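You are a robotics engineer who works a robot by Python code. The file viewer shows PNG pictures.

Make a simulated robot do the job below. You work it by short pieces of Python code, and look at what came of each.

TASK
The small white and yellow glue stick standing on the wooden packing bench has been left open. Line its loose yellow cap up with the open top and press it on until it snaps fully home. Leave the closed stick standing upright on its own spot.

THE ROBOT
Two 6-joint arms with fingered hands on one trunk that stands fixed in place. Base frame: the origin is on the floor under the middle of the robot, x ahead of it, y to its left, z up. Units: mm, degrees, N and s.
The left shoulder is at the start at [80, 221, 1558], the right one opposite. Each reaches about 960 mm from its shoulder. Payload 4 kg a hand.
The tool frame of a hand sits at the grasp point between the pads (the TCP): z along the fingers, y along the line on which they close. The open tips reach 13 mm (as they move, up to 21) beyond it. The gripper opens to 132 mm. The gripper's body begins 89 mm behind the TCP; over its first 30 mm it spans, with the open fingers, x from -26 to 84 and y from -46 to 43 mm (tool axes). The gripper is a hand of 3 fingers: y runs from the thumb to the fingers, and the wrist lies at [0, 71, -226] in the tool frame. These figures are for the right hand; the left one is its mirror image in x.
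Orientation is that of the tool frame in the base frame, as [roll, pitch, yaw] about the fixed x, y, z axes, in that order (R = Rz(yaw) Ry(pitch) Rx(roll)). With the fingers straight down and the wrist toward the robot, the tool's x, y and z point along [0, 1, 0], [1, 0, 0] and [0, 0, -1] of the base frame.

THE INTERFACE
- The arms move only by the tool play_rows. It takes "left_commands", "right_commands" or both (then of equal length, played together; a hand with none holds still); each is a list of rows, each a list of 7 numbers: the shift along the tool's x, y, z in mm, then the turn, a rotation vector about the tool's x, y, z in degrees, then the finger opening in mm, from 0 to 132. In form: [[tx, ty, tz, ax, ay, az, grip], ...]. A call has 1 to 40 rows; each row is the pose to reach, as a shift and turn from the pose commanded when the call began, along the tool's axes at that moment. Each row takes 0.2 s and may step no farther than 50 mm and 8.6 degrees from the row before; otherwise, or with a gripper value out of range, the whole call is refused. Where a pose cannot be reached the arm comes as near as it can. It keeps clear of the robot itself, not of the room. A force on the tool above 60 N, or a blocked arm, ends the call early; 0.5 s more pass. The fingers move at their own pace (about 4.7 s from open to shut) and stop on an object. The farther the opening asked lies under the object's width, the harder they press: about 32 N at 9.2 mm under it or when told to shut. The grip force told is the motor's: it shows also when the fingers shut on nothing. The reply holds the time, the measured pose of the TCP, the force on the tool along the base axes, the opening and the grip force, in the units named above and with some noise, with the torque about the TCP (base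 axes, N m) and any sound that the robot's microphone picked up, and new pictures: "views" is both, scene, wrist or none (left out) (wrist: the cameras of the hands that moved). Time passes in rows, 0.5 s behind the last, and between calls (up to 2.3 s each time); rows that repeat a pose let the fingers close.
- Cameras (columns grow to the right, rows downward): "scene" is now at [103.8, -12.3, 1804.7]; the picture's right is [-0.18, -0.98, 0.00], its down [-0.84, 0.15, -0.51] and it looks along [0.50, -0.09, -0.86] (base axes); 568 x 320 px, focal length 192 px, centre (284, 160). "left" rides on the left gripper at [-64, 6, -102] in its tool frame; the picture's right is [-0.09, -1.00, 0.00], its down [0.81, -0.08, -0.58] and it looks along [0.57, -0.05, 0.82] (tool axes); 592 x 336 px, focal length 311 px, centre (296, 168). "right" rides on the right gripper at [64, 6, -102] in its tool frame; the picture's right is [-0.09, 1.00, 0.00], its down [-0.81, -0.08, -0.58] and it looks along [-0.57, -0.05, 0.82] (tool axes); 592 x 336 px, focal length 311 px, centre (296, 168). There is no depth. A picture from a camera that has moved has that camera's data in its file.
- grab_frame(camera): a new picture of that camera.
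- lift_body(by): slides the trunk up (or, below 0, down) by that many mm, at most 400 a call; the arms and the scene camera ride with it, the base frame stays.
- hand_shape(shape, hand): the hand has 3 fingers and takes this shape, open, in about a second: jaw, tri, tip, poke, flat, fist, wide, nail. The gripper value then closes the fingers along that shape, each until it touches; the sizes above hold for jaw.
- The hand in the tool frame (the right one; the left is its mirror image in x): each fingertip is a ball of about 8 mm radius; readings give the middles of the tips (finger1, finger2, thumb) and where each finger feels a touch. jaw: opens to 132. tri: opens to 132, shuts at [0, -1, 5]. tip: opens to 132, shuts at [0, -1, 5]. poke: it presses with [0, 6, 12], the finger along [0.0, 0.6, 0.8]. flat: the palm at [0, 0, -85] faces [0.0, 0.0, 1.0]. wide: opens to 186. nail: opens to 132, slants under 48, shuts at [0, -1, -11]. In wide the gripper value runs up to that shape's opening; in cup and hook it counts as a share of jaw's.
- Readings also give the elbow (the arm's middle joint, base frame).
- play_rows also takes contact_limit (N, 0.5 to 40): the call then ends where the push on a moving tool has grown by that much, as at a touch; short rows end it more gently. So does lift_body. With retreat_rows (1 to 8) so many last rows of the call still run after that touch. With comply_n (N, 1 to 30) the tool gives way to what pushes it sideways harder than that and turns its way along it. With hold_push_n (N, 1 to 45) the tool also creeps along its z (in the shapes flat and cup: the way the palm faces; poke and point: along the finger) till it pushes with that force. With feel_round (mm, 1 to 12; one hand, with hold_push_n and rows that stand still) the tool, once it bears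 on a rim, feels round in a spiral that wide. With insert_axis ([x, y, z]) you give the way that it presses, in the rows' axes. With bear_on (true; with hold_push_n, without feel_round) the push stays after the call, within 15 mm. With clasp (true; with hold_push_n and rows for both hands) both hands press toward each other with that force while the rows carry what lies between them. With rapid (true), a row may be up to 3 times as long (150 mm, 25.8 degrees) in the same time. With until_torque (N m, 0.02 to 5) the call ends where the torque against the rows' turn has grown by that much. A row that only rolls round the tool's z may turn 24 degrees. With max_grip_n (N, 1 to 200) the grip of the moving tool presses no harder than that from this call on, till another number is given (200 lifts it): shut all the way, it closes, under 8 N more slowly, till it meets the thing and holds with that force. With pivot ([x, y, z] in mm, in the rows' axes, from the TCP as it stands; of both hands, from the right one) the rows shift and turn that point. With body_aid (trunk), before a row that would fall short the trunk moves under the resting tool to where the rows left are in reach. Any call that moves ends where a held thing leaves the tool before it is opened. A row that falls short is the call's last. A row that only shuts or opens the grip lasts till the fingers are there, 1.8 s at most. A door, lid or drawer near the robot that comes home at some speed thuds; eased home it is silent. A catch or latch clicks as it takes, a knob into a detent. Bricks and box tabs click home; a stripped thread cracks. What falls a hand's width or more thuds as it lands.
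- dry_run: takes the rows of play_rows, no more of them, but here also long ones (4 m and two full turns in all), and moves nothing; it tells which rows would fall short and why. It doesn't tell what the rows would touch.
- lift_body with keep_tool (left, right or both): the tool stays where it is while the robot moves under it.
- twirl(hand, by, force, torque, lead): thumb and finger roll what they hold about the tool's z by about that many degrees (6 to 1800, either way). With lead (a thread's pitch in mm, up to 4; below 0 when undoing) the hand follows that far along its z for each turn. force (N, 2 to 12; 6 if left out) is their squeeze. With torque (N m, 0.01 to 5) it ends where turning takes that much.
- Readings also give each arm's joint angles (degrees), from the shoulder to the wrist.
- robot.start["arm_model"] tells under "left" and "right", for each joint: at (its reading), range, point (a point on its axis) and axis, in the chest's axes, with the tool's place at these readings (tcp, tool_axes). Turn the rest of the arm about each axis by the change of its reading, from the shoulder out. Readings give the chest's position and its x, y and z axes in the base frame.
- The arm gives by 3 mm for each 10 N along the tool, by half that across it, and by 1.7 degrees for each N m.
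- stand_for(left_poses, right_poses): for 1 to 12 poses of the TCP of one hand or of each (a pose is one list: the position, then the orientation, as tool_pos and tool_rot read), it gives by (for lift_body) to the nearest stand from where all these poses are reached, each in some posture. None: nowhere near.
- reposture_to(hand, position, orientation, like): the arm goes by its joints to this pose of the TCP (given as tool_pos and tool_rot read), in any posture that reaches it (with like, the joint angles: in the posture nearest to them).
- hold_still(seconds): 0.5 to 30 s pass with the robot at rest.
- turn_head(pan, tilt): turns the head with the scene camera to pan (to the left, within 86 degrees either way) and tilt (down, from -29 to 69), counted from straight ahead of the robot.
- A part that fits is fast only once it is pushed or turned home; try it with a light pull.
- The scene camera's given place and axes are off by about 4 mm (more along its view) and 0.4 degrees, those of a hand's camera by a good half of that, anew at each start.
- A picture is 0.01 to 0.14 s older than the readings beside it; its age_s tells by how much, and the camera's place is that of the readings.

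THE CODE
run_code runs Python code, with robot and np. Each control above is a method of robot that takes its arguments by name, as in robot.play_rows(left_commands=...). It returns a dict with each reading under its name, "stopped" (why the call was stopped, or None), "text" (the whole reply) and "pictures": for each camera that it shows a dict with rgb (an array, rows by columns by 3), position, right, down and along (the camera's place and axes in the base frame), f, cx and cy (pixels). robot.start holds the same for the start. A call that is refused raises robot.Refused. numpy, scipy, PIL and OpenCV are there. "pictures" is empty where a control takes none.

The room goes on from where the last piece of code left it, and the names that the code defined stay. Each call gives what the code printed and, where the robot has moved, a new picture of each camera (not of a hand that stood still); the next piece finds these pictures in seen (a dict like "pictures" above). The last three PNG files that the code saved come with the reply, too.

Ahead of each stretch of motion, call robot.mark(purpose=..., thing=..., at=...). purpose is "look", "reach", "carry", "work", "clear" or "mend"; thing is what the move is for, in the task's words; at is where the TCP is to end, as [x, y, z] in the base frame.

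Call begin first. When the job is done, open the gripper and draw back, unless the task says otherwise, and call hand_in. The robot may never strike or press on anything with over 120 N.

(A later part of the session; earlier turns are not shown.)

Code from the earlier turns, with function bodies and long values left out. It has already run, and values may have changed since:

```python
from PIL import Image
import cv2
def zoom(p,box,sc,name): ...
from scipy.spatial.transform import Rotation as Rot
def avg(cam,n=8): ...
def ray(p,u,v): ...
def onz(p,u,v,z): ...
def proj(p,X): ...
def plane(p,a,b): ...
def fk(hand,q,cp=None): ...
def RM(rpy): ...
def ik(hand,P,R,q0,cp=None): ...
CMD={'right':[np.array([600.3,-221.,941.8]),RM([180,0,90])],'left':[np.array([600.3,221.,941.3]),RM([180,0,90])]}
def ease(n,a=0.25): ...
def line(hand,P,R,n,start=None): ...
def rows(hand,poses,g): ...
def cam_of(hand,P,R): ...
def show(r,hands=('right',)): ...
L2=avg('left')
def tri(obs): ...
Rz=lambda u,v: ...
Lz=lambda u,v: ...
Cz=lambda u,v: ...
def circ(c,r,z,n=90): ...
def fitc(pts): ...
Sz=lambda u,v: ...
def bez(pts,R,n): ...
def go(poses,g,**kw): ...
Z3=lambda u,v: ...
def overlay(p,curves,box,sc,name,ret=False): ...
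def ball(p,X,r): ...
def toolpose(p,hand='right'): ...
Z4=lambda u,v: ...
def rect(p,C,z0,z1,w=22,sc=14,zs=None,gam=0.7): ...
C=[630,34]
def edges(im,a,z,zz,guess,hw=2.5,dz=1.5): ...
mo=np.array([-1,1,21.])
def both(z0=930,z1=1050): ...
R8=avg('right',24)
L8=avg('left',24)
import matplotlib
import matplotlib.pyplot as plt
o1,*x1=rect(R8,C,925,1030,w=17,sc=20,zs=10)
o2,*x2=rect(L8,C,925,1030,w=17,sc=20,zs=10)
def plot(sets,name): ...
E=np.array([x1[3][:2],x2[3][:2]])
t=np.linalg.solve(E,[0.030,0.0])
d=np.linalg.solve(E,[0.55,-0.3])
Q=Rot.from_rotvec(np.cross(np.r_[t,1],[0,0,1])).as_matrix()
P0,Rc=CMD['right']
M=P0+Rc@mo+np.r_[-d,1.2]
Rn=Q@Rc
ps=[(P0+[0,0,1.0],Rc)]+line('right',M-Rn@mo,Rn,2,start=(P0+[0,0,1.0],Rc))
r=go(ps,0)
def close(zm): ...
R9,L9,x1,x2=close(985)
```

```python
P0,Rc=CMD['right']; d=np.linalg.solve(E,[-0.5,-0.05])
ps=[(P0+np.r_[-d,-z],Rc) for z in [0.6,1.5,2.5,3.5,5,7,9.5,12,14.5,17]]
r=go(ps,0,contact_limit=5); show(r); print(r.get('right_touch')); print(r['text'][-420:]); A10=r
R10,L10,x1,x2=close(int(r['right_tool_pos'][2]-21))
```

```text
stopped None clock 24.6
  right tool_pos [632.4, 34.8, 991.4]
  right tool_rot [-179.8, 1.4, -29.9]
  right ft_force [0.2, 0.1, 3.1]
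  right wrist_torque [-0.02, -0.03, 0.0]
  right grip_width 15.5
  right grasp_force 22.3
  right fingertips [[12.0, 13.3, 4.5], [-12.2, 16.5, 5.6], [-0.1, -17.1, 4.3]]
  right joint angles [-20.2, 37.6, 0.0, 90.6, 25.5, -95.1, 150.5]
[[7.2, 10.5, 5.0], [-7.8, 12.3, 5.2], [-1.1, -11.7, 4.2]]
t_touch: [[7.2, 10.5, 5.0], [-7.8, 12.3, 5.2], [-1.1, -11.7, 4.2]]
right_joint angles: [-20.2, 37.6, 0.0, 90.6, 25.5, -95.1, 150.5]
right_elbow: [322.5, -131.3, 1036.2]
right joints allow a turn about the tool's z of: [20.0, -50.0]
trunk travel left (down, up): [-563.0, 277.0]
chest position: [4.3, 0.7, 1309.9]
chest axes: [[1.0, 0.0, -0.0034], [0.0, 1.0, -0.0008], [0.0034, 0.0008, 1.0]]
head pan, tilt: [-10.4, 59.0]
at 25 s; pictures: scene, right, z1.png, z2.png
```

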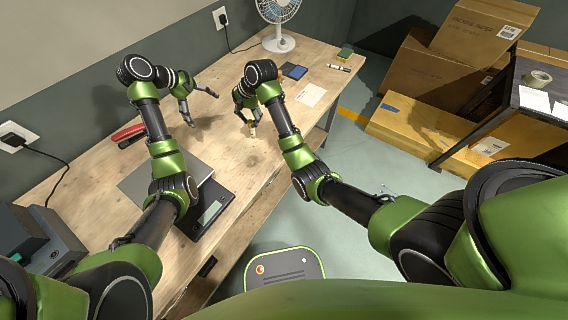

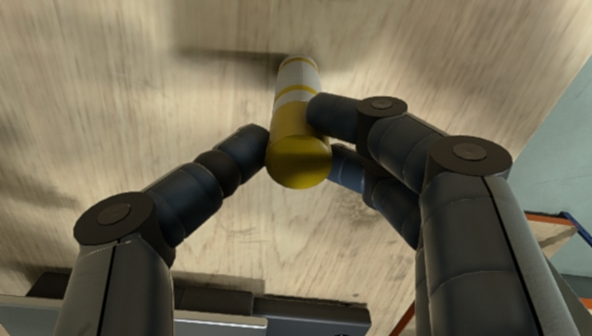

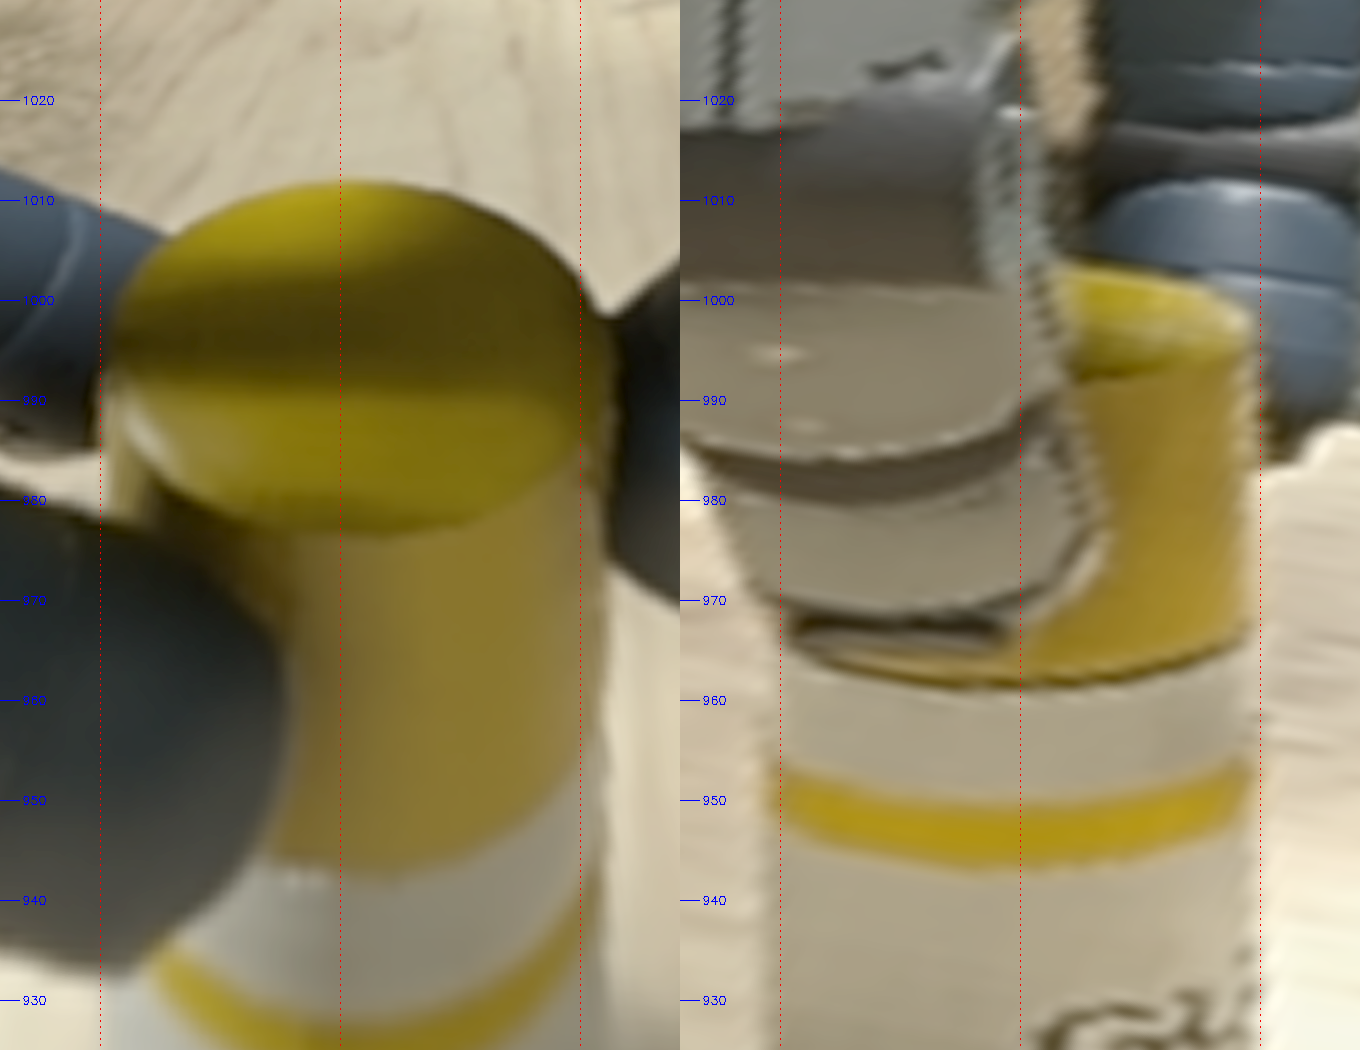

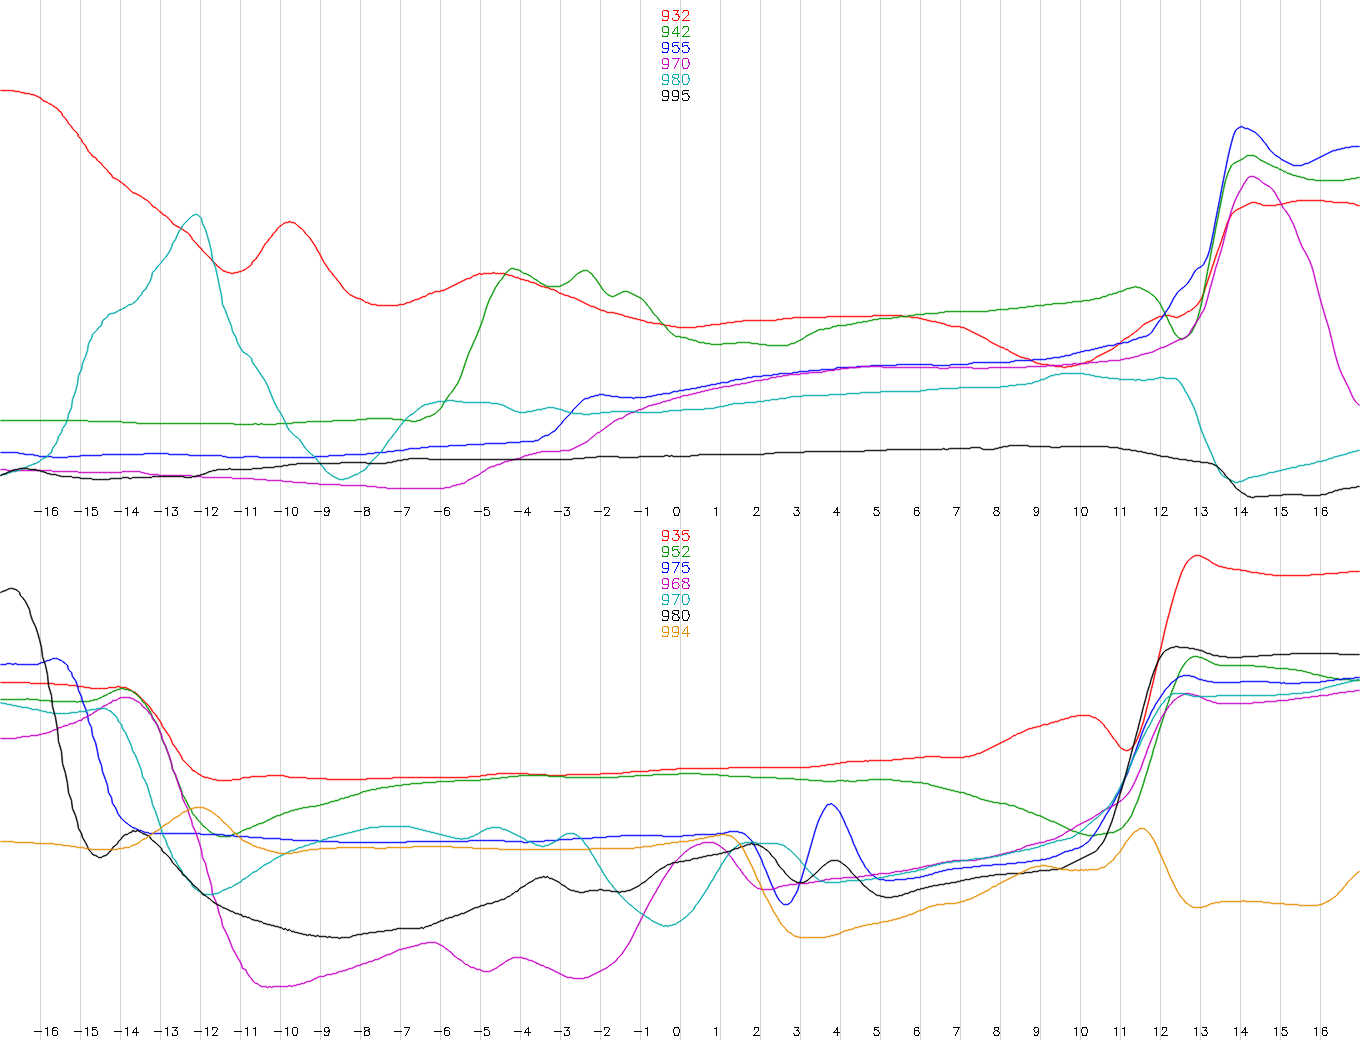

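```python
P0,Rc=CMD['right']
robot.mark(purpose='work',thing='yellow cap, press home',at=[632,35,989])
ps=[(P0+[0,0,-z],Rc) for z in [1.5,3,4.5,6,7,7]]
r=go(ps,0,contact_limit=28); print(r['text'][r['text'].find('right_tool_pos'):]); print(r['stopped'],[k for k in r if 'sound' in k or 'hear' in k]); A11=r
R11,L11,x1,x2=close(969)
```

```text
right_tool_pos: [632.1, 35.5, 987.8]
right_tool_rot: [-179.7, 1.3, -29.9]
right_ft_force: [-0.4, -1.0, 12.3]
right_wrist_torque: [-0.08, 0.09, -0.02]
right_grip_width: 16.8
right_grasp_force: 21.6
right_shape: jaw
right_fingertips: [[12.0, 13.3, 4.5], [-12.2, 16.5, 5.6], [-0.4, -16.8, 2.9]]
right_touch: [[6.7, 9.6, 3.4], [-9.3, 11.5, 4.8], [-0.6, -11.0, 2.9]]
right_joint angles: [-20.2, 37.4, 0.0, 90.3, 25.4, -94.6, 150.2]
right_elbow: [321.9, -133.6, 1037.7]
right joints allow a turn about the tool's z of: [20.0, -50.0]
trunk travel left (down, up): [-563.0, 277.0]
chest position: [3.0, 0.2, 1310.2]
chest axes: [[1.0, 0.0, -0.002], [0.0, 1.0, -0.0005], [0.002, 0.0005, 1.0]]
head pan, tilt: [-10.4, 59.0]
heard: snap
None ['heard']
at 26 s; pictures: scene, z1.png, z2.png
```

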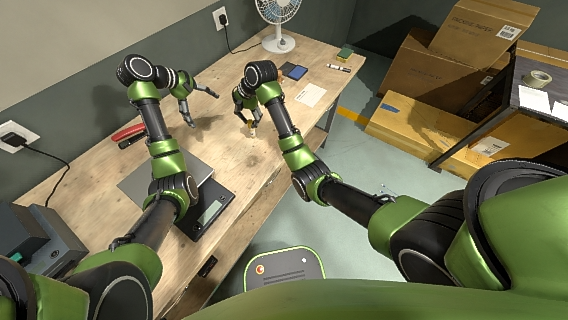

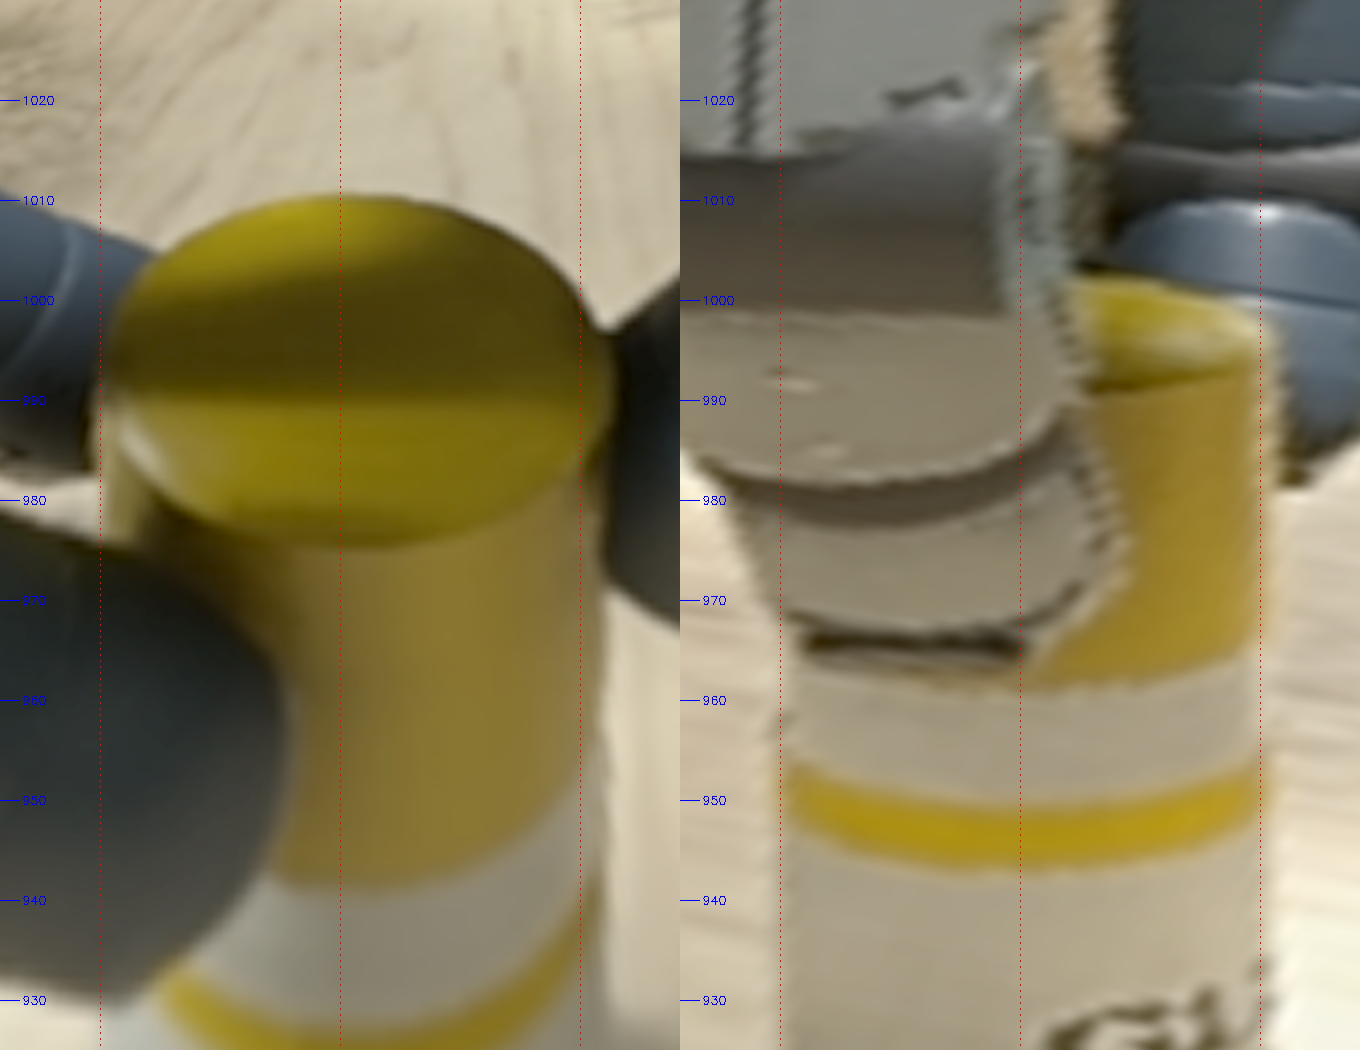

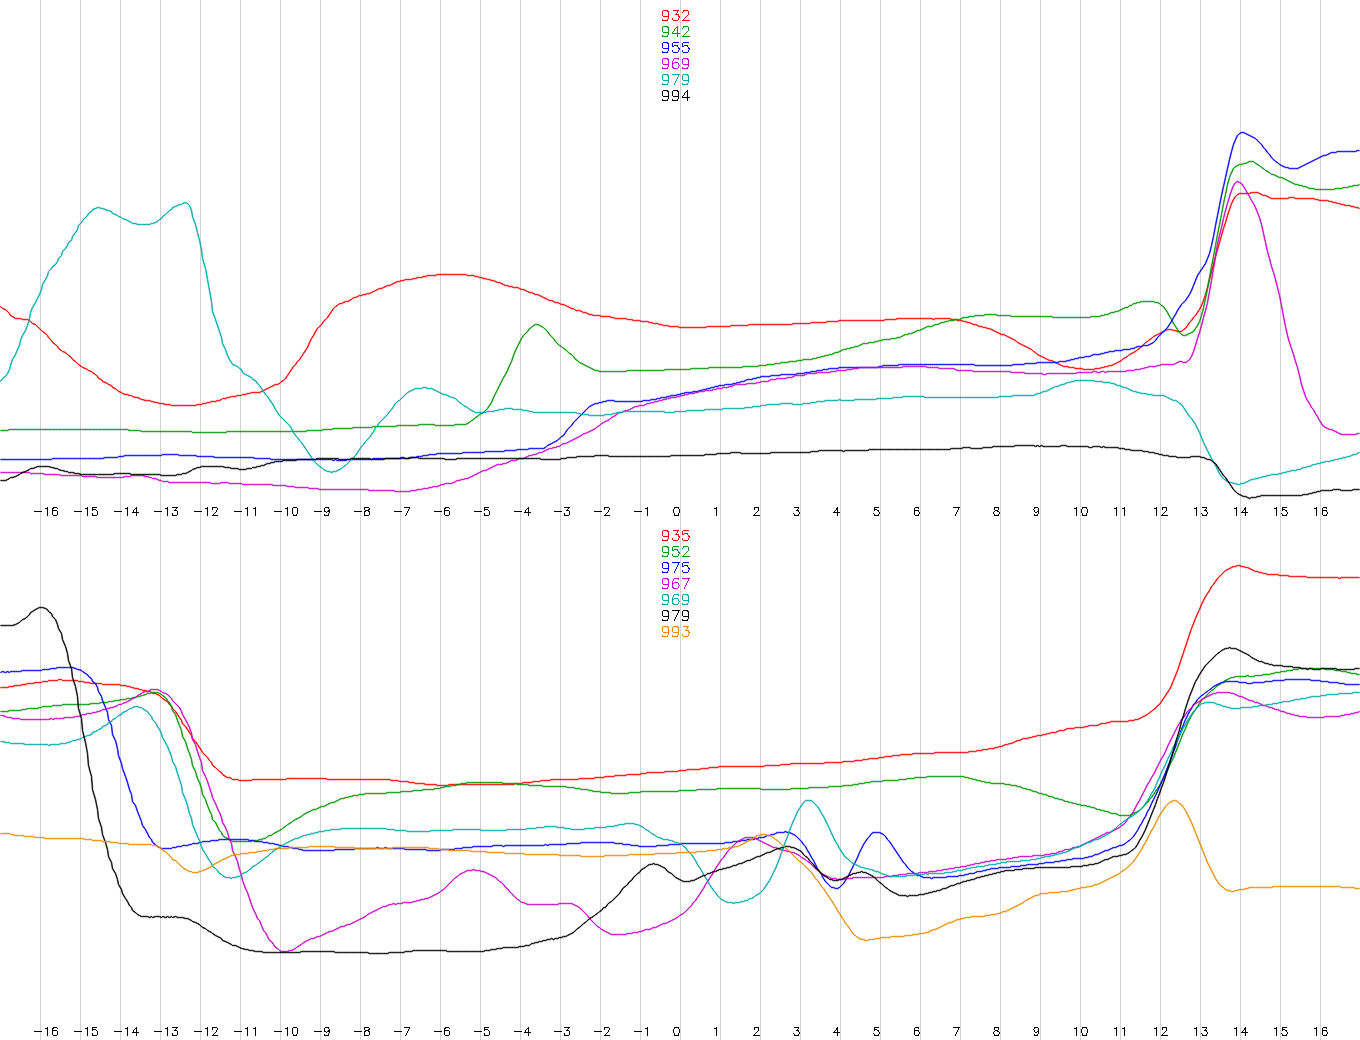

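```python
P0,Rc=CMD['right']
robot.mark(purpose='work',thing='yellow cap, light pull to check',at=[632,35,994])
ps=[(P0+[0,0,z],Rc) for z in [3,7,10,11.5]]
r=go(ps,0); show(r); print(r.get('heard')); A12=r
L12=avg('left',12)
Image.fromarray(np.hstack([rect(L11,C,880,1010,zs=8)[0],rect(L12,C,880,1010,zs=8)[0]])).save('z1.png')
```

```text
stopped None clock 27.3
  right tool_pos [631.7, 36.1, 993.5]
  right tool_rot [-179.9, 1.4, -29.9]
  right ft_force [0.3, 0.7, -0.3]
  right wrist_torque [0.02, 0.01, 0.0]
  right grip_width 17.0
  right grasp_force 21.7
  right fingertips [[12.1, 13.1, 5.3], [-12.2, 16.5, 5.6], [-0.4, -16.8, 2.9]]
  right joint angles [-20.2, 37.9, 0.0, 90.6, 25.4, -95.5, 150.6]
None
at 27 s; pictures: scene, right, z1.png
```

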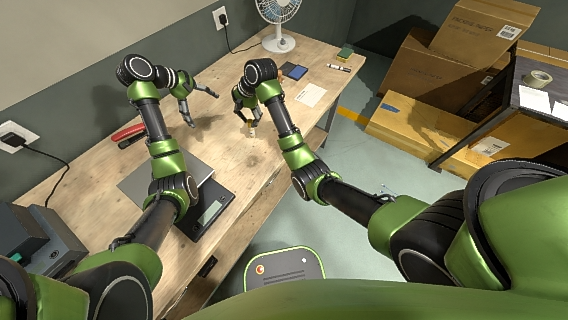

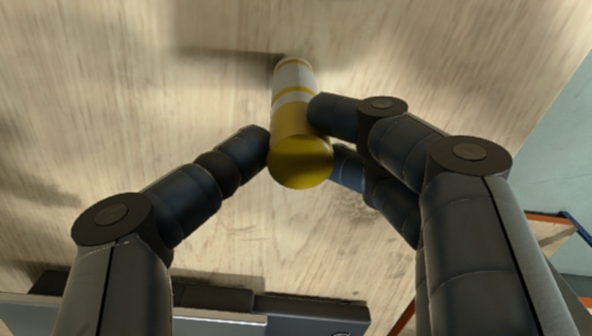

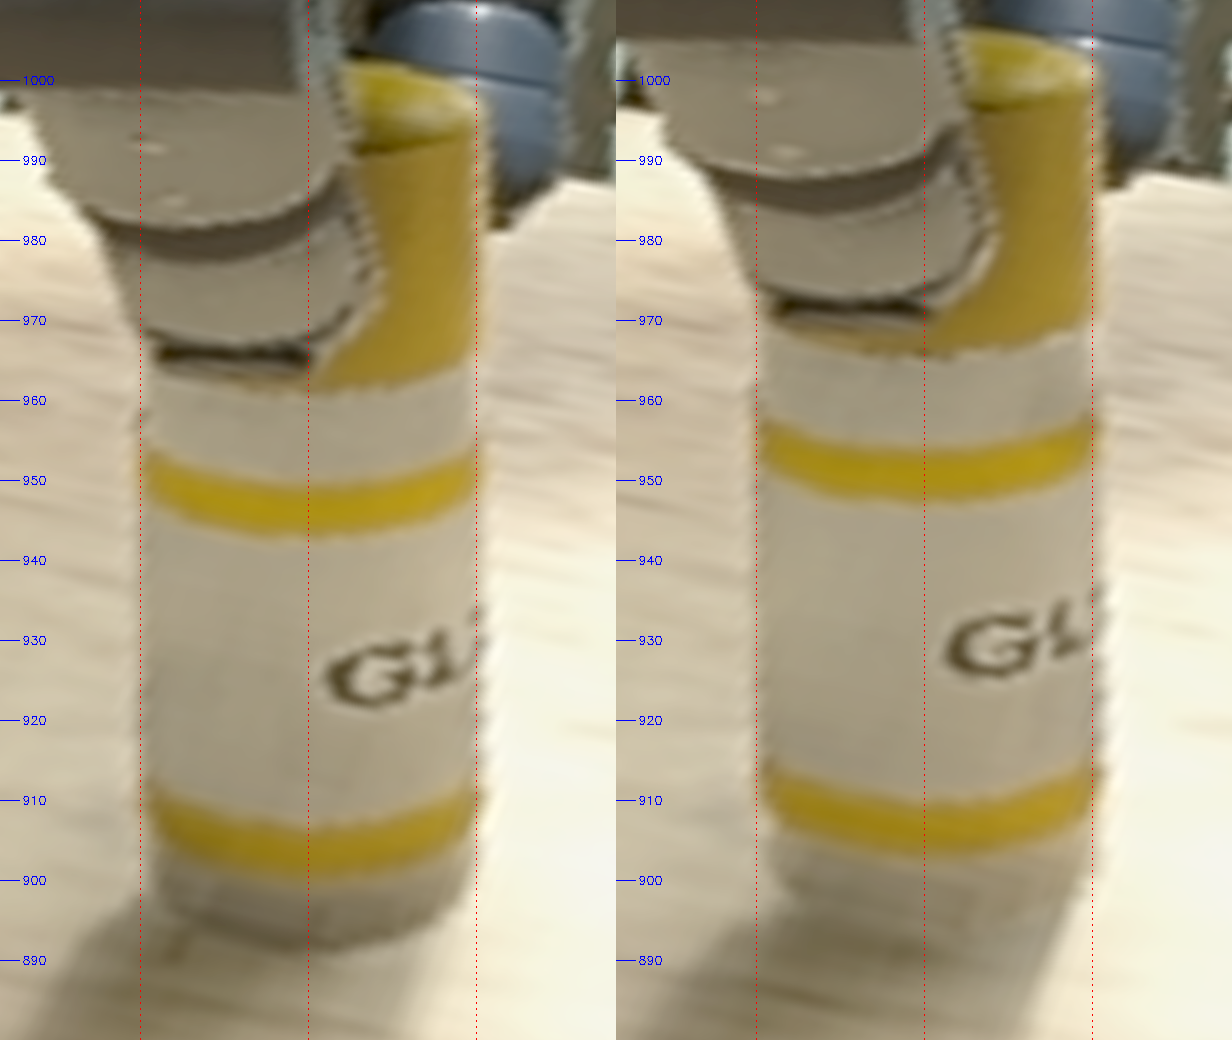

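```python
R12=avg('right',12)
Image.fromarray(np.hstack([rect(R11,C,860,1015,zs=6)[0],rect(R12,C,860,1015,zs=6)[0]])).save('z1.png')
```

```text
at 27 s; pictures: z1.png
```

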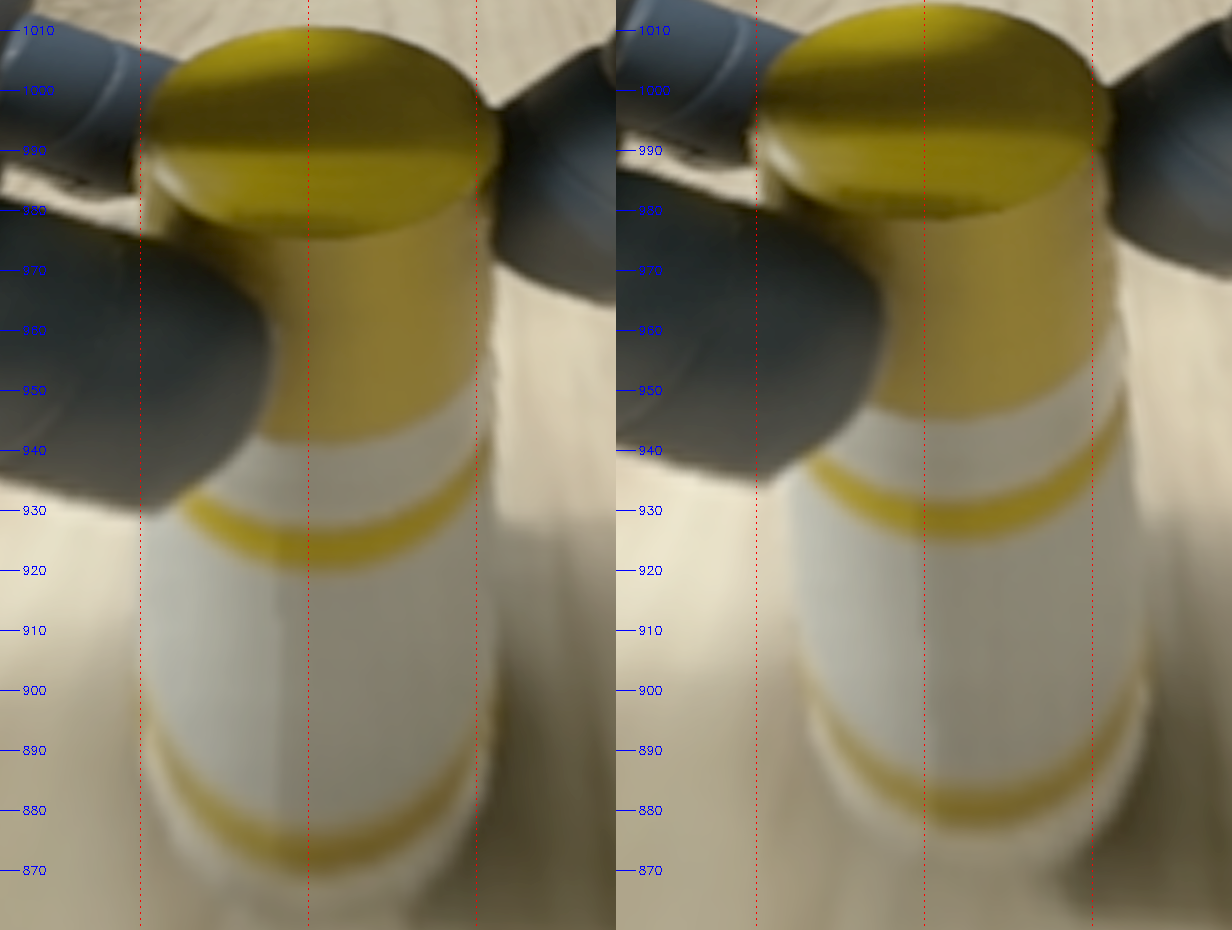

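```python
t=np.linalg.solve(E,[-0.031,-0.003]); Q=Rot.from_rotvec(np.cross(np.r_[t,1],[0,0,1])).as_matrix()
P0,Rc=CMD['right']
robot.mark(purpose='carry',thing='closed glue stick',at=[632,35,988])
ps=line('right',P0+[0,0,-5.5],Q@Rc,3)
r=go(ps,0,contact_limit=4); show(r); print(r.get('heard')); A13=r
R13=avg('right',12); L13=avg('left',12)
Image.fromarray(np.hstack([rect(R13,C,860,1015,zs=6)[0],rect(L13,C,860,1015,zs=6)[0]])).save('z1.png')
```

```text
stopped None clock 28.5
  right tool_pos [631.1, 34.3, 988.7]
  right tool_rot [178.3, 0.8, -29.9]
  right ft_force [0.9, 0.6, 3.2]
  right wrist_torque [0.0, -0.01, 0.04]
  right grip_width 17.0
  right grasp_force 22.0
  right fingertips [[12.1, 13.1, 5.3], [-12.2, 16.5, 5.6], [-0.4, -16.8, 2.9]]
  right joint angles [-20.9, 38.2, 0.0, 89.6, 23.7, -95.9, 150.4]
None
at 29 s; pictures: scene, right, z1.png
```

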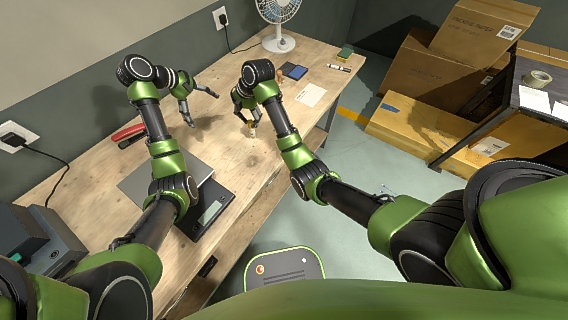

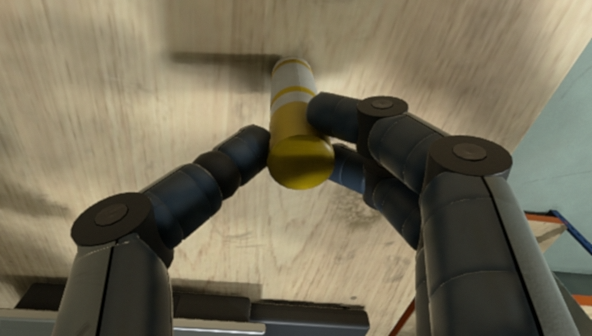

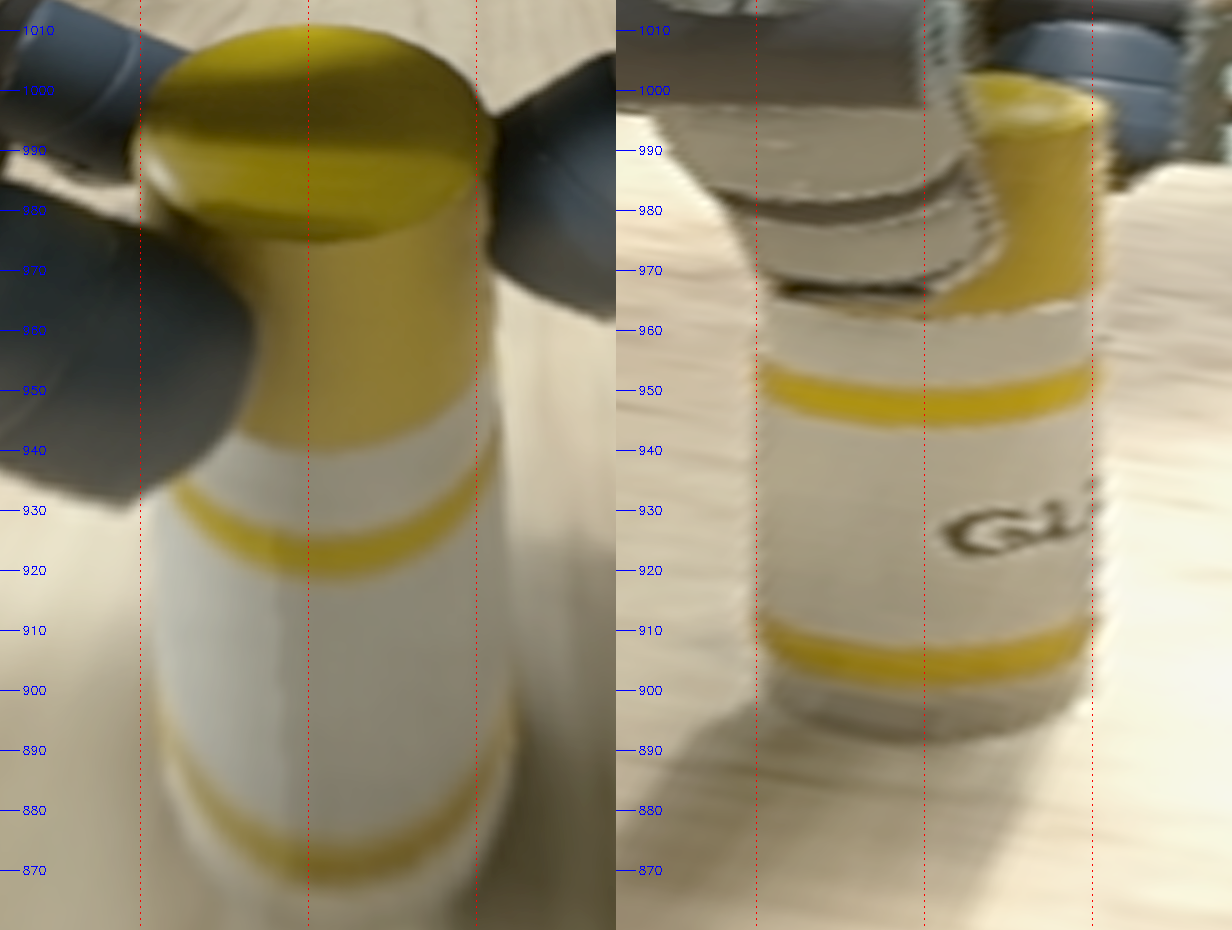

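```python
P0,Rc=CMD['right']
ps=[(P0,Rc)]+bez([P0,P0+[0,0,60],P0+[0,-10,75],[640,-60,1070]],Rc,9)
g=np.r_[42,np.linspace(47,90,9)]
dr=robot.dry_run(right_commands=rows('right',ps,g))['text']; print(dr)
if dr.startswith('every'):
    robot.mark(purpose='clear',thing='closed glue stick',at=[640,-60,1070])
    r=go(ps,g); show(r); print(r.get('heard'))
    R14=avg('right',12); L14=avg('left',12); S14=avg('scene')
    Image.fromarray(np.hstack([rect(L2,C,880,1010,zs=8,sc=8)[0],rect(L14,C,880,1010,zs=8,sc=8)[0],rect(R14,C,880,1010,zs=8,sc=8)[0]])).save('z1.png')
    zoom(S14,(80,0,400,260),4,'z2.png')
```

```text
every row is in reach
right fingertips at the last pose, as now bent (base frame): [[644.0, -77.0, 1064.0], [622.0, -68.0, 1065.0], [648.0, -45.0, 1066.0]]
stopped None clock 31.8
  right tool_pos [640.4, -58.9, 1069.9]
  right tool_rot [178.3, 0.9, -29.9]
  right ft_force [0.2, -0.3, -0.2]
  right wrist_torque [0.0, 0.01, 0.04]
  right grip_width 89.9
  right grasp_force 0.0
  right fingertips [[12.2, 53.1, 5.7], [-11.9, 52.2, 4.8], [-0.4, -54.5, 4.5]]
  right joint angles [-11.1, 43.4, 0.0, 96.1, 30.3, -109.6, 149.3]
None
at 32 s; pictures: scene, right, z1.png, z2.png
```

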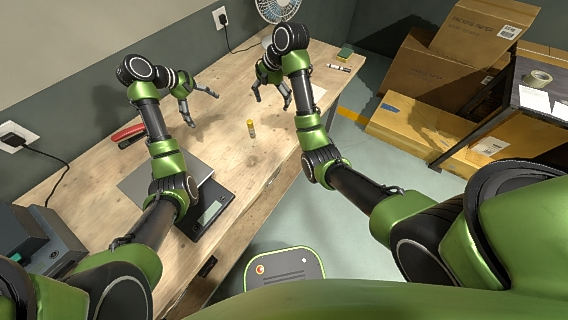

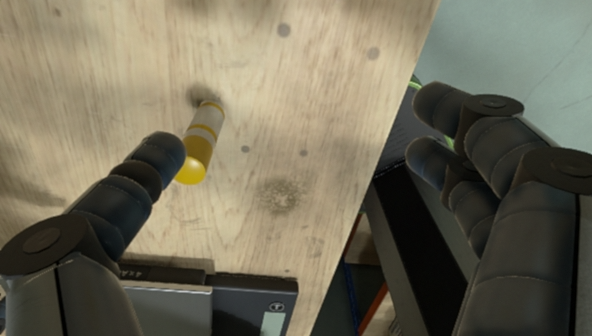

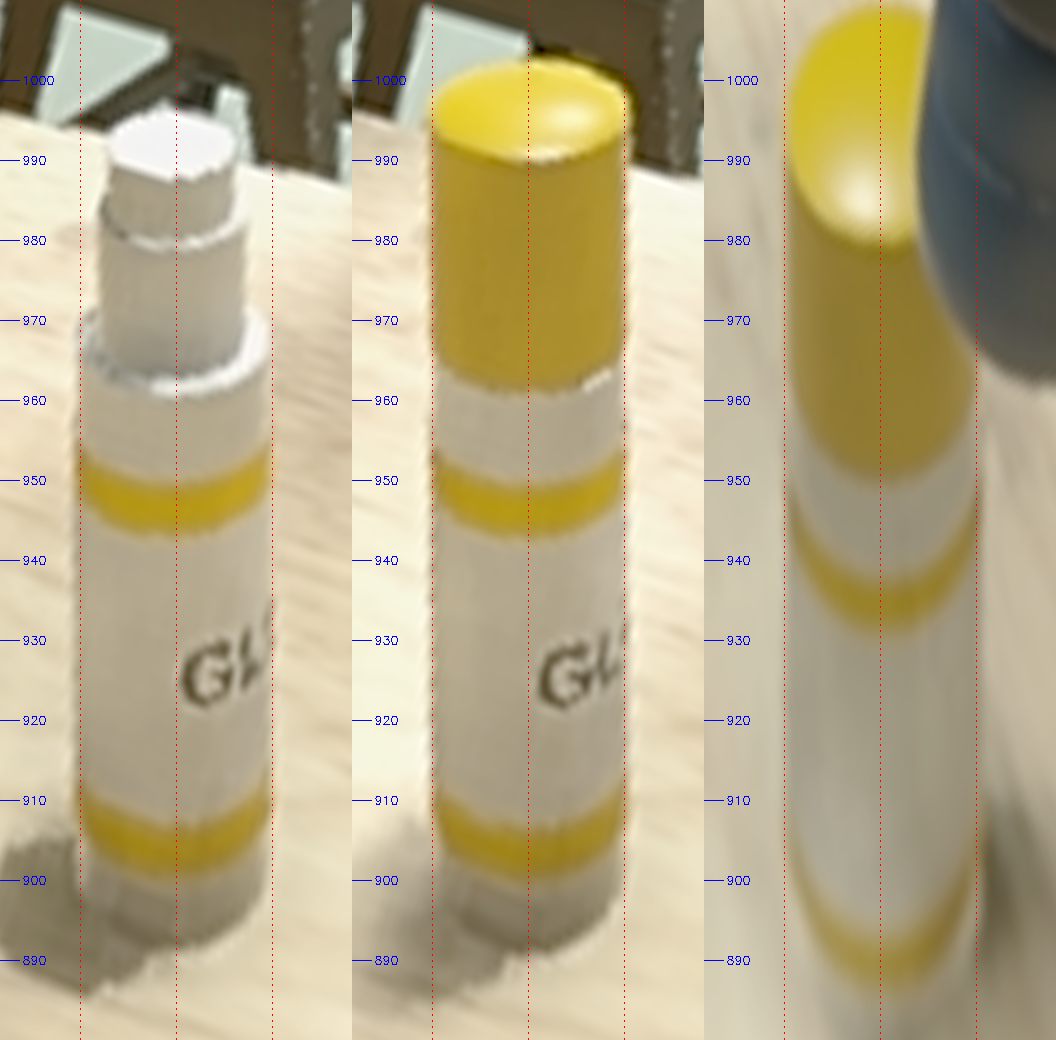

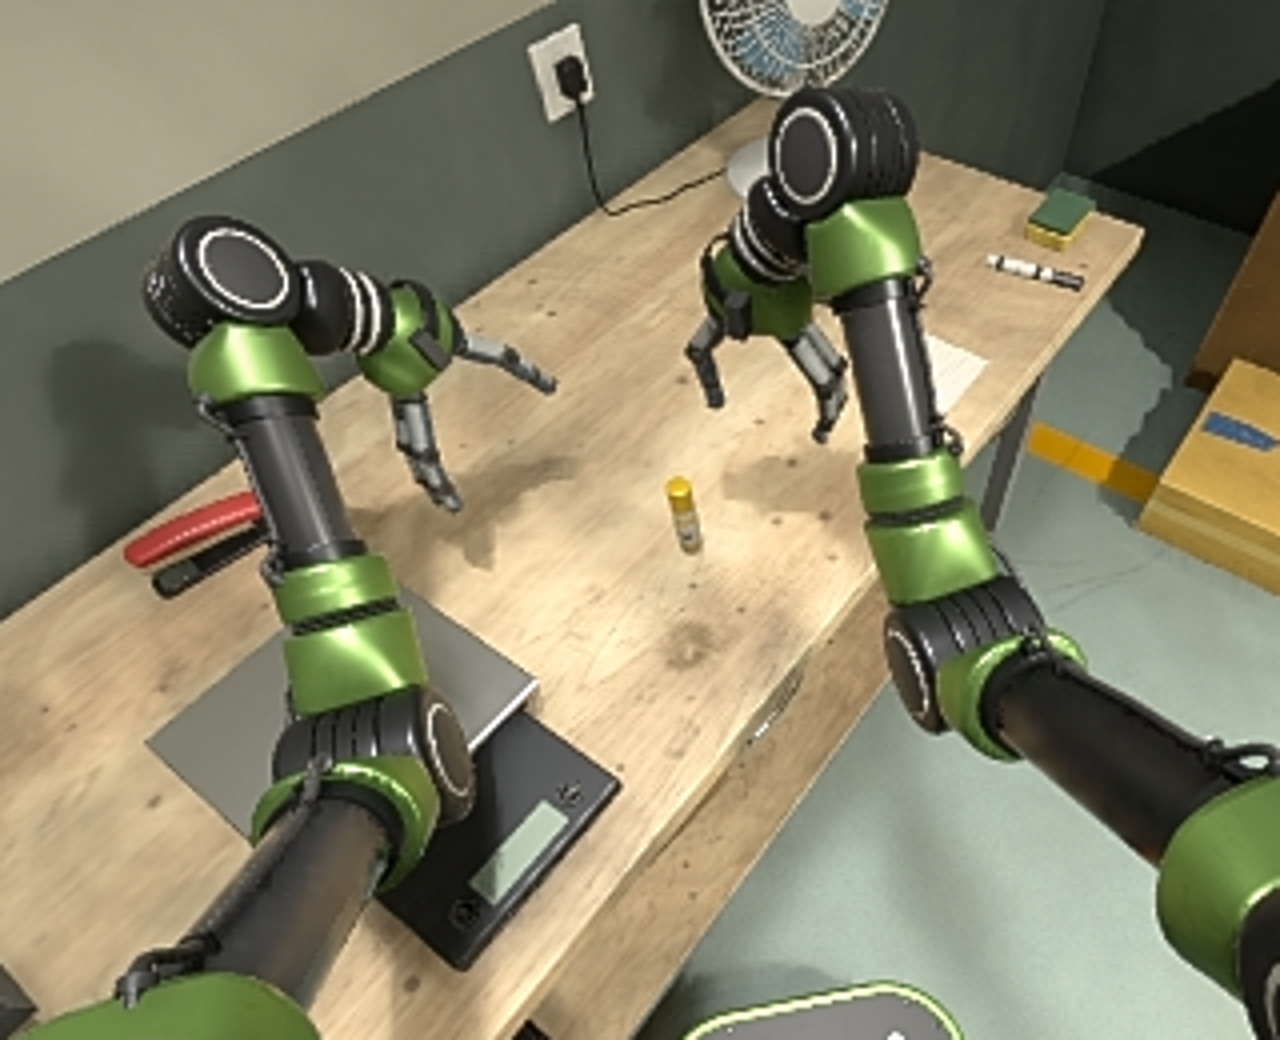

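Request:
hand_in()

```text
Handed in.
```

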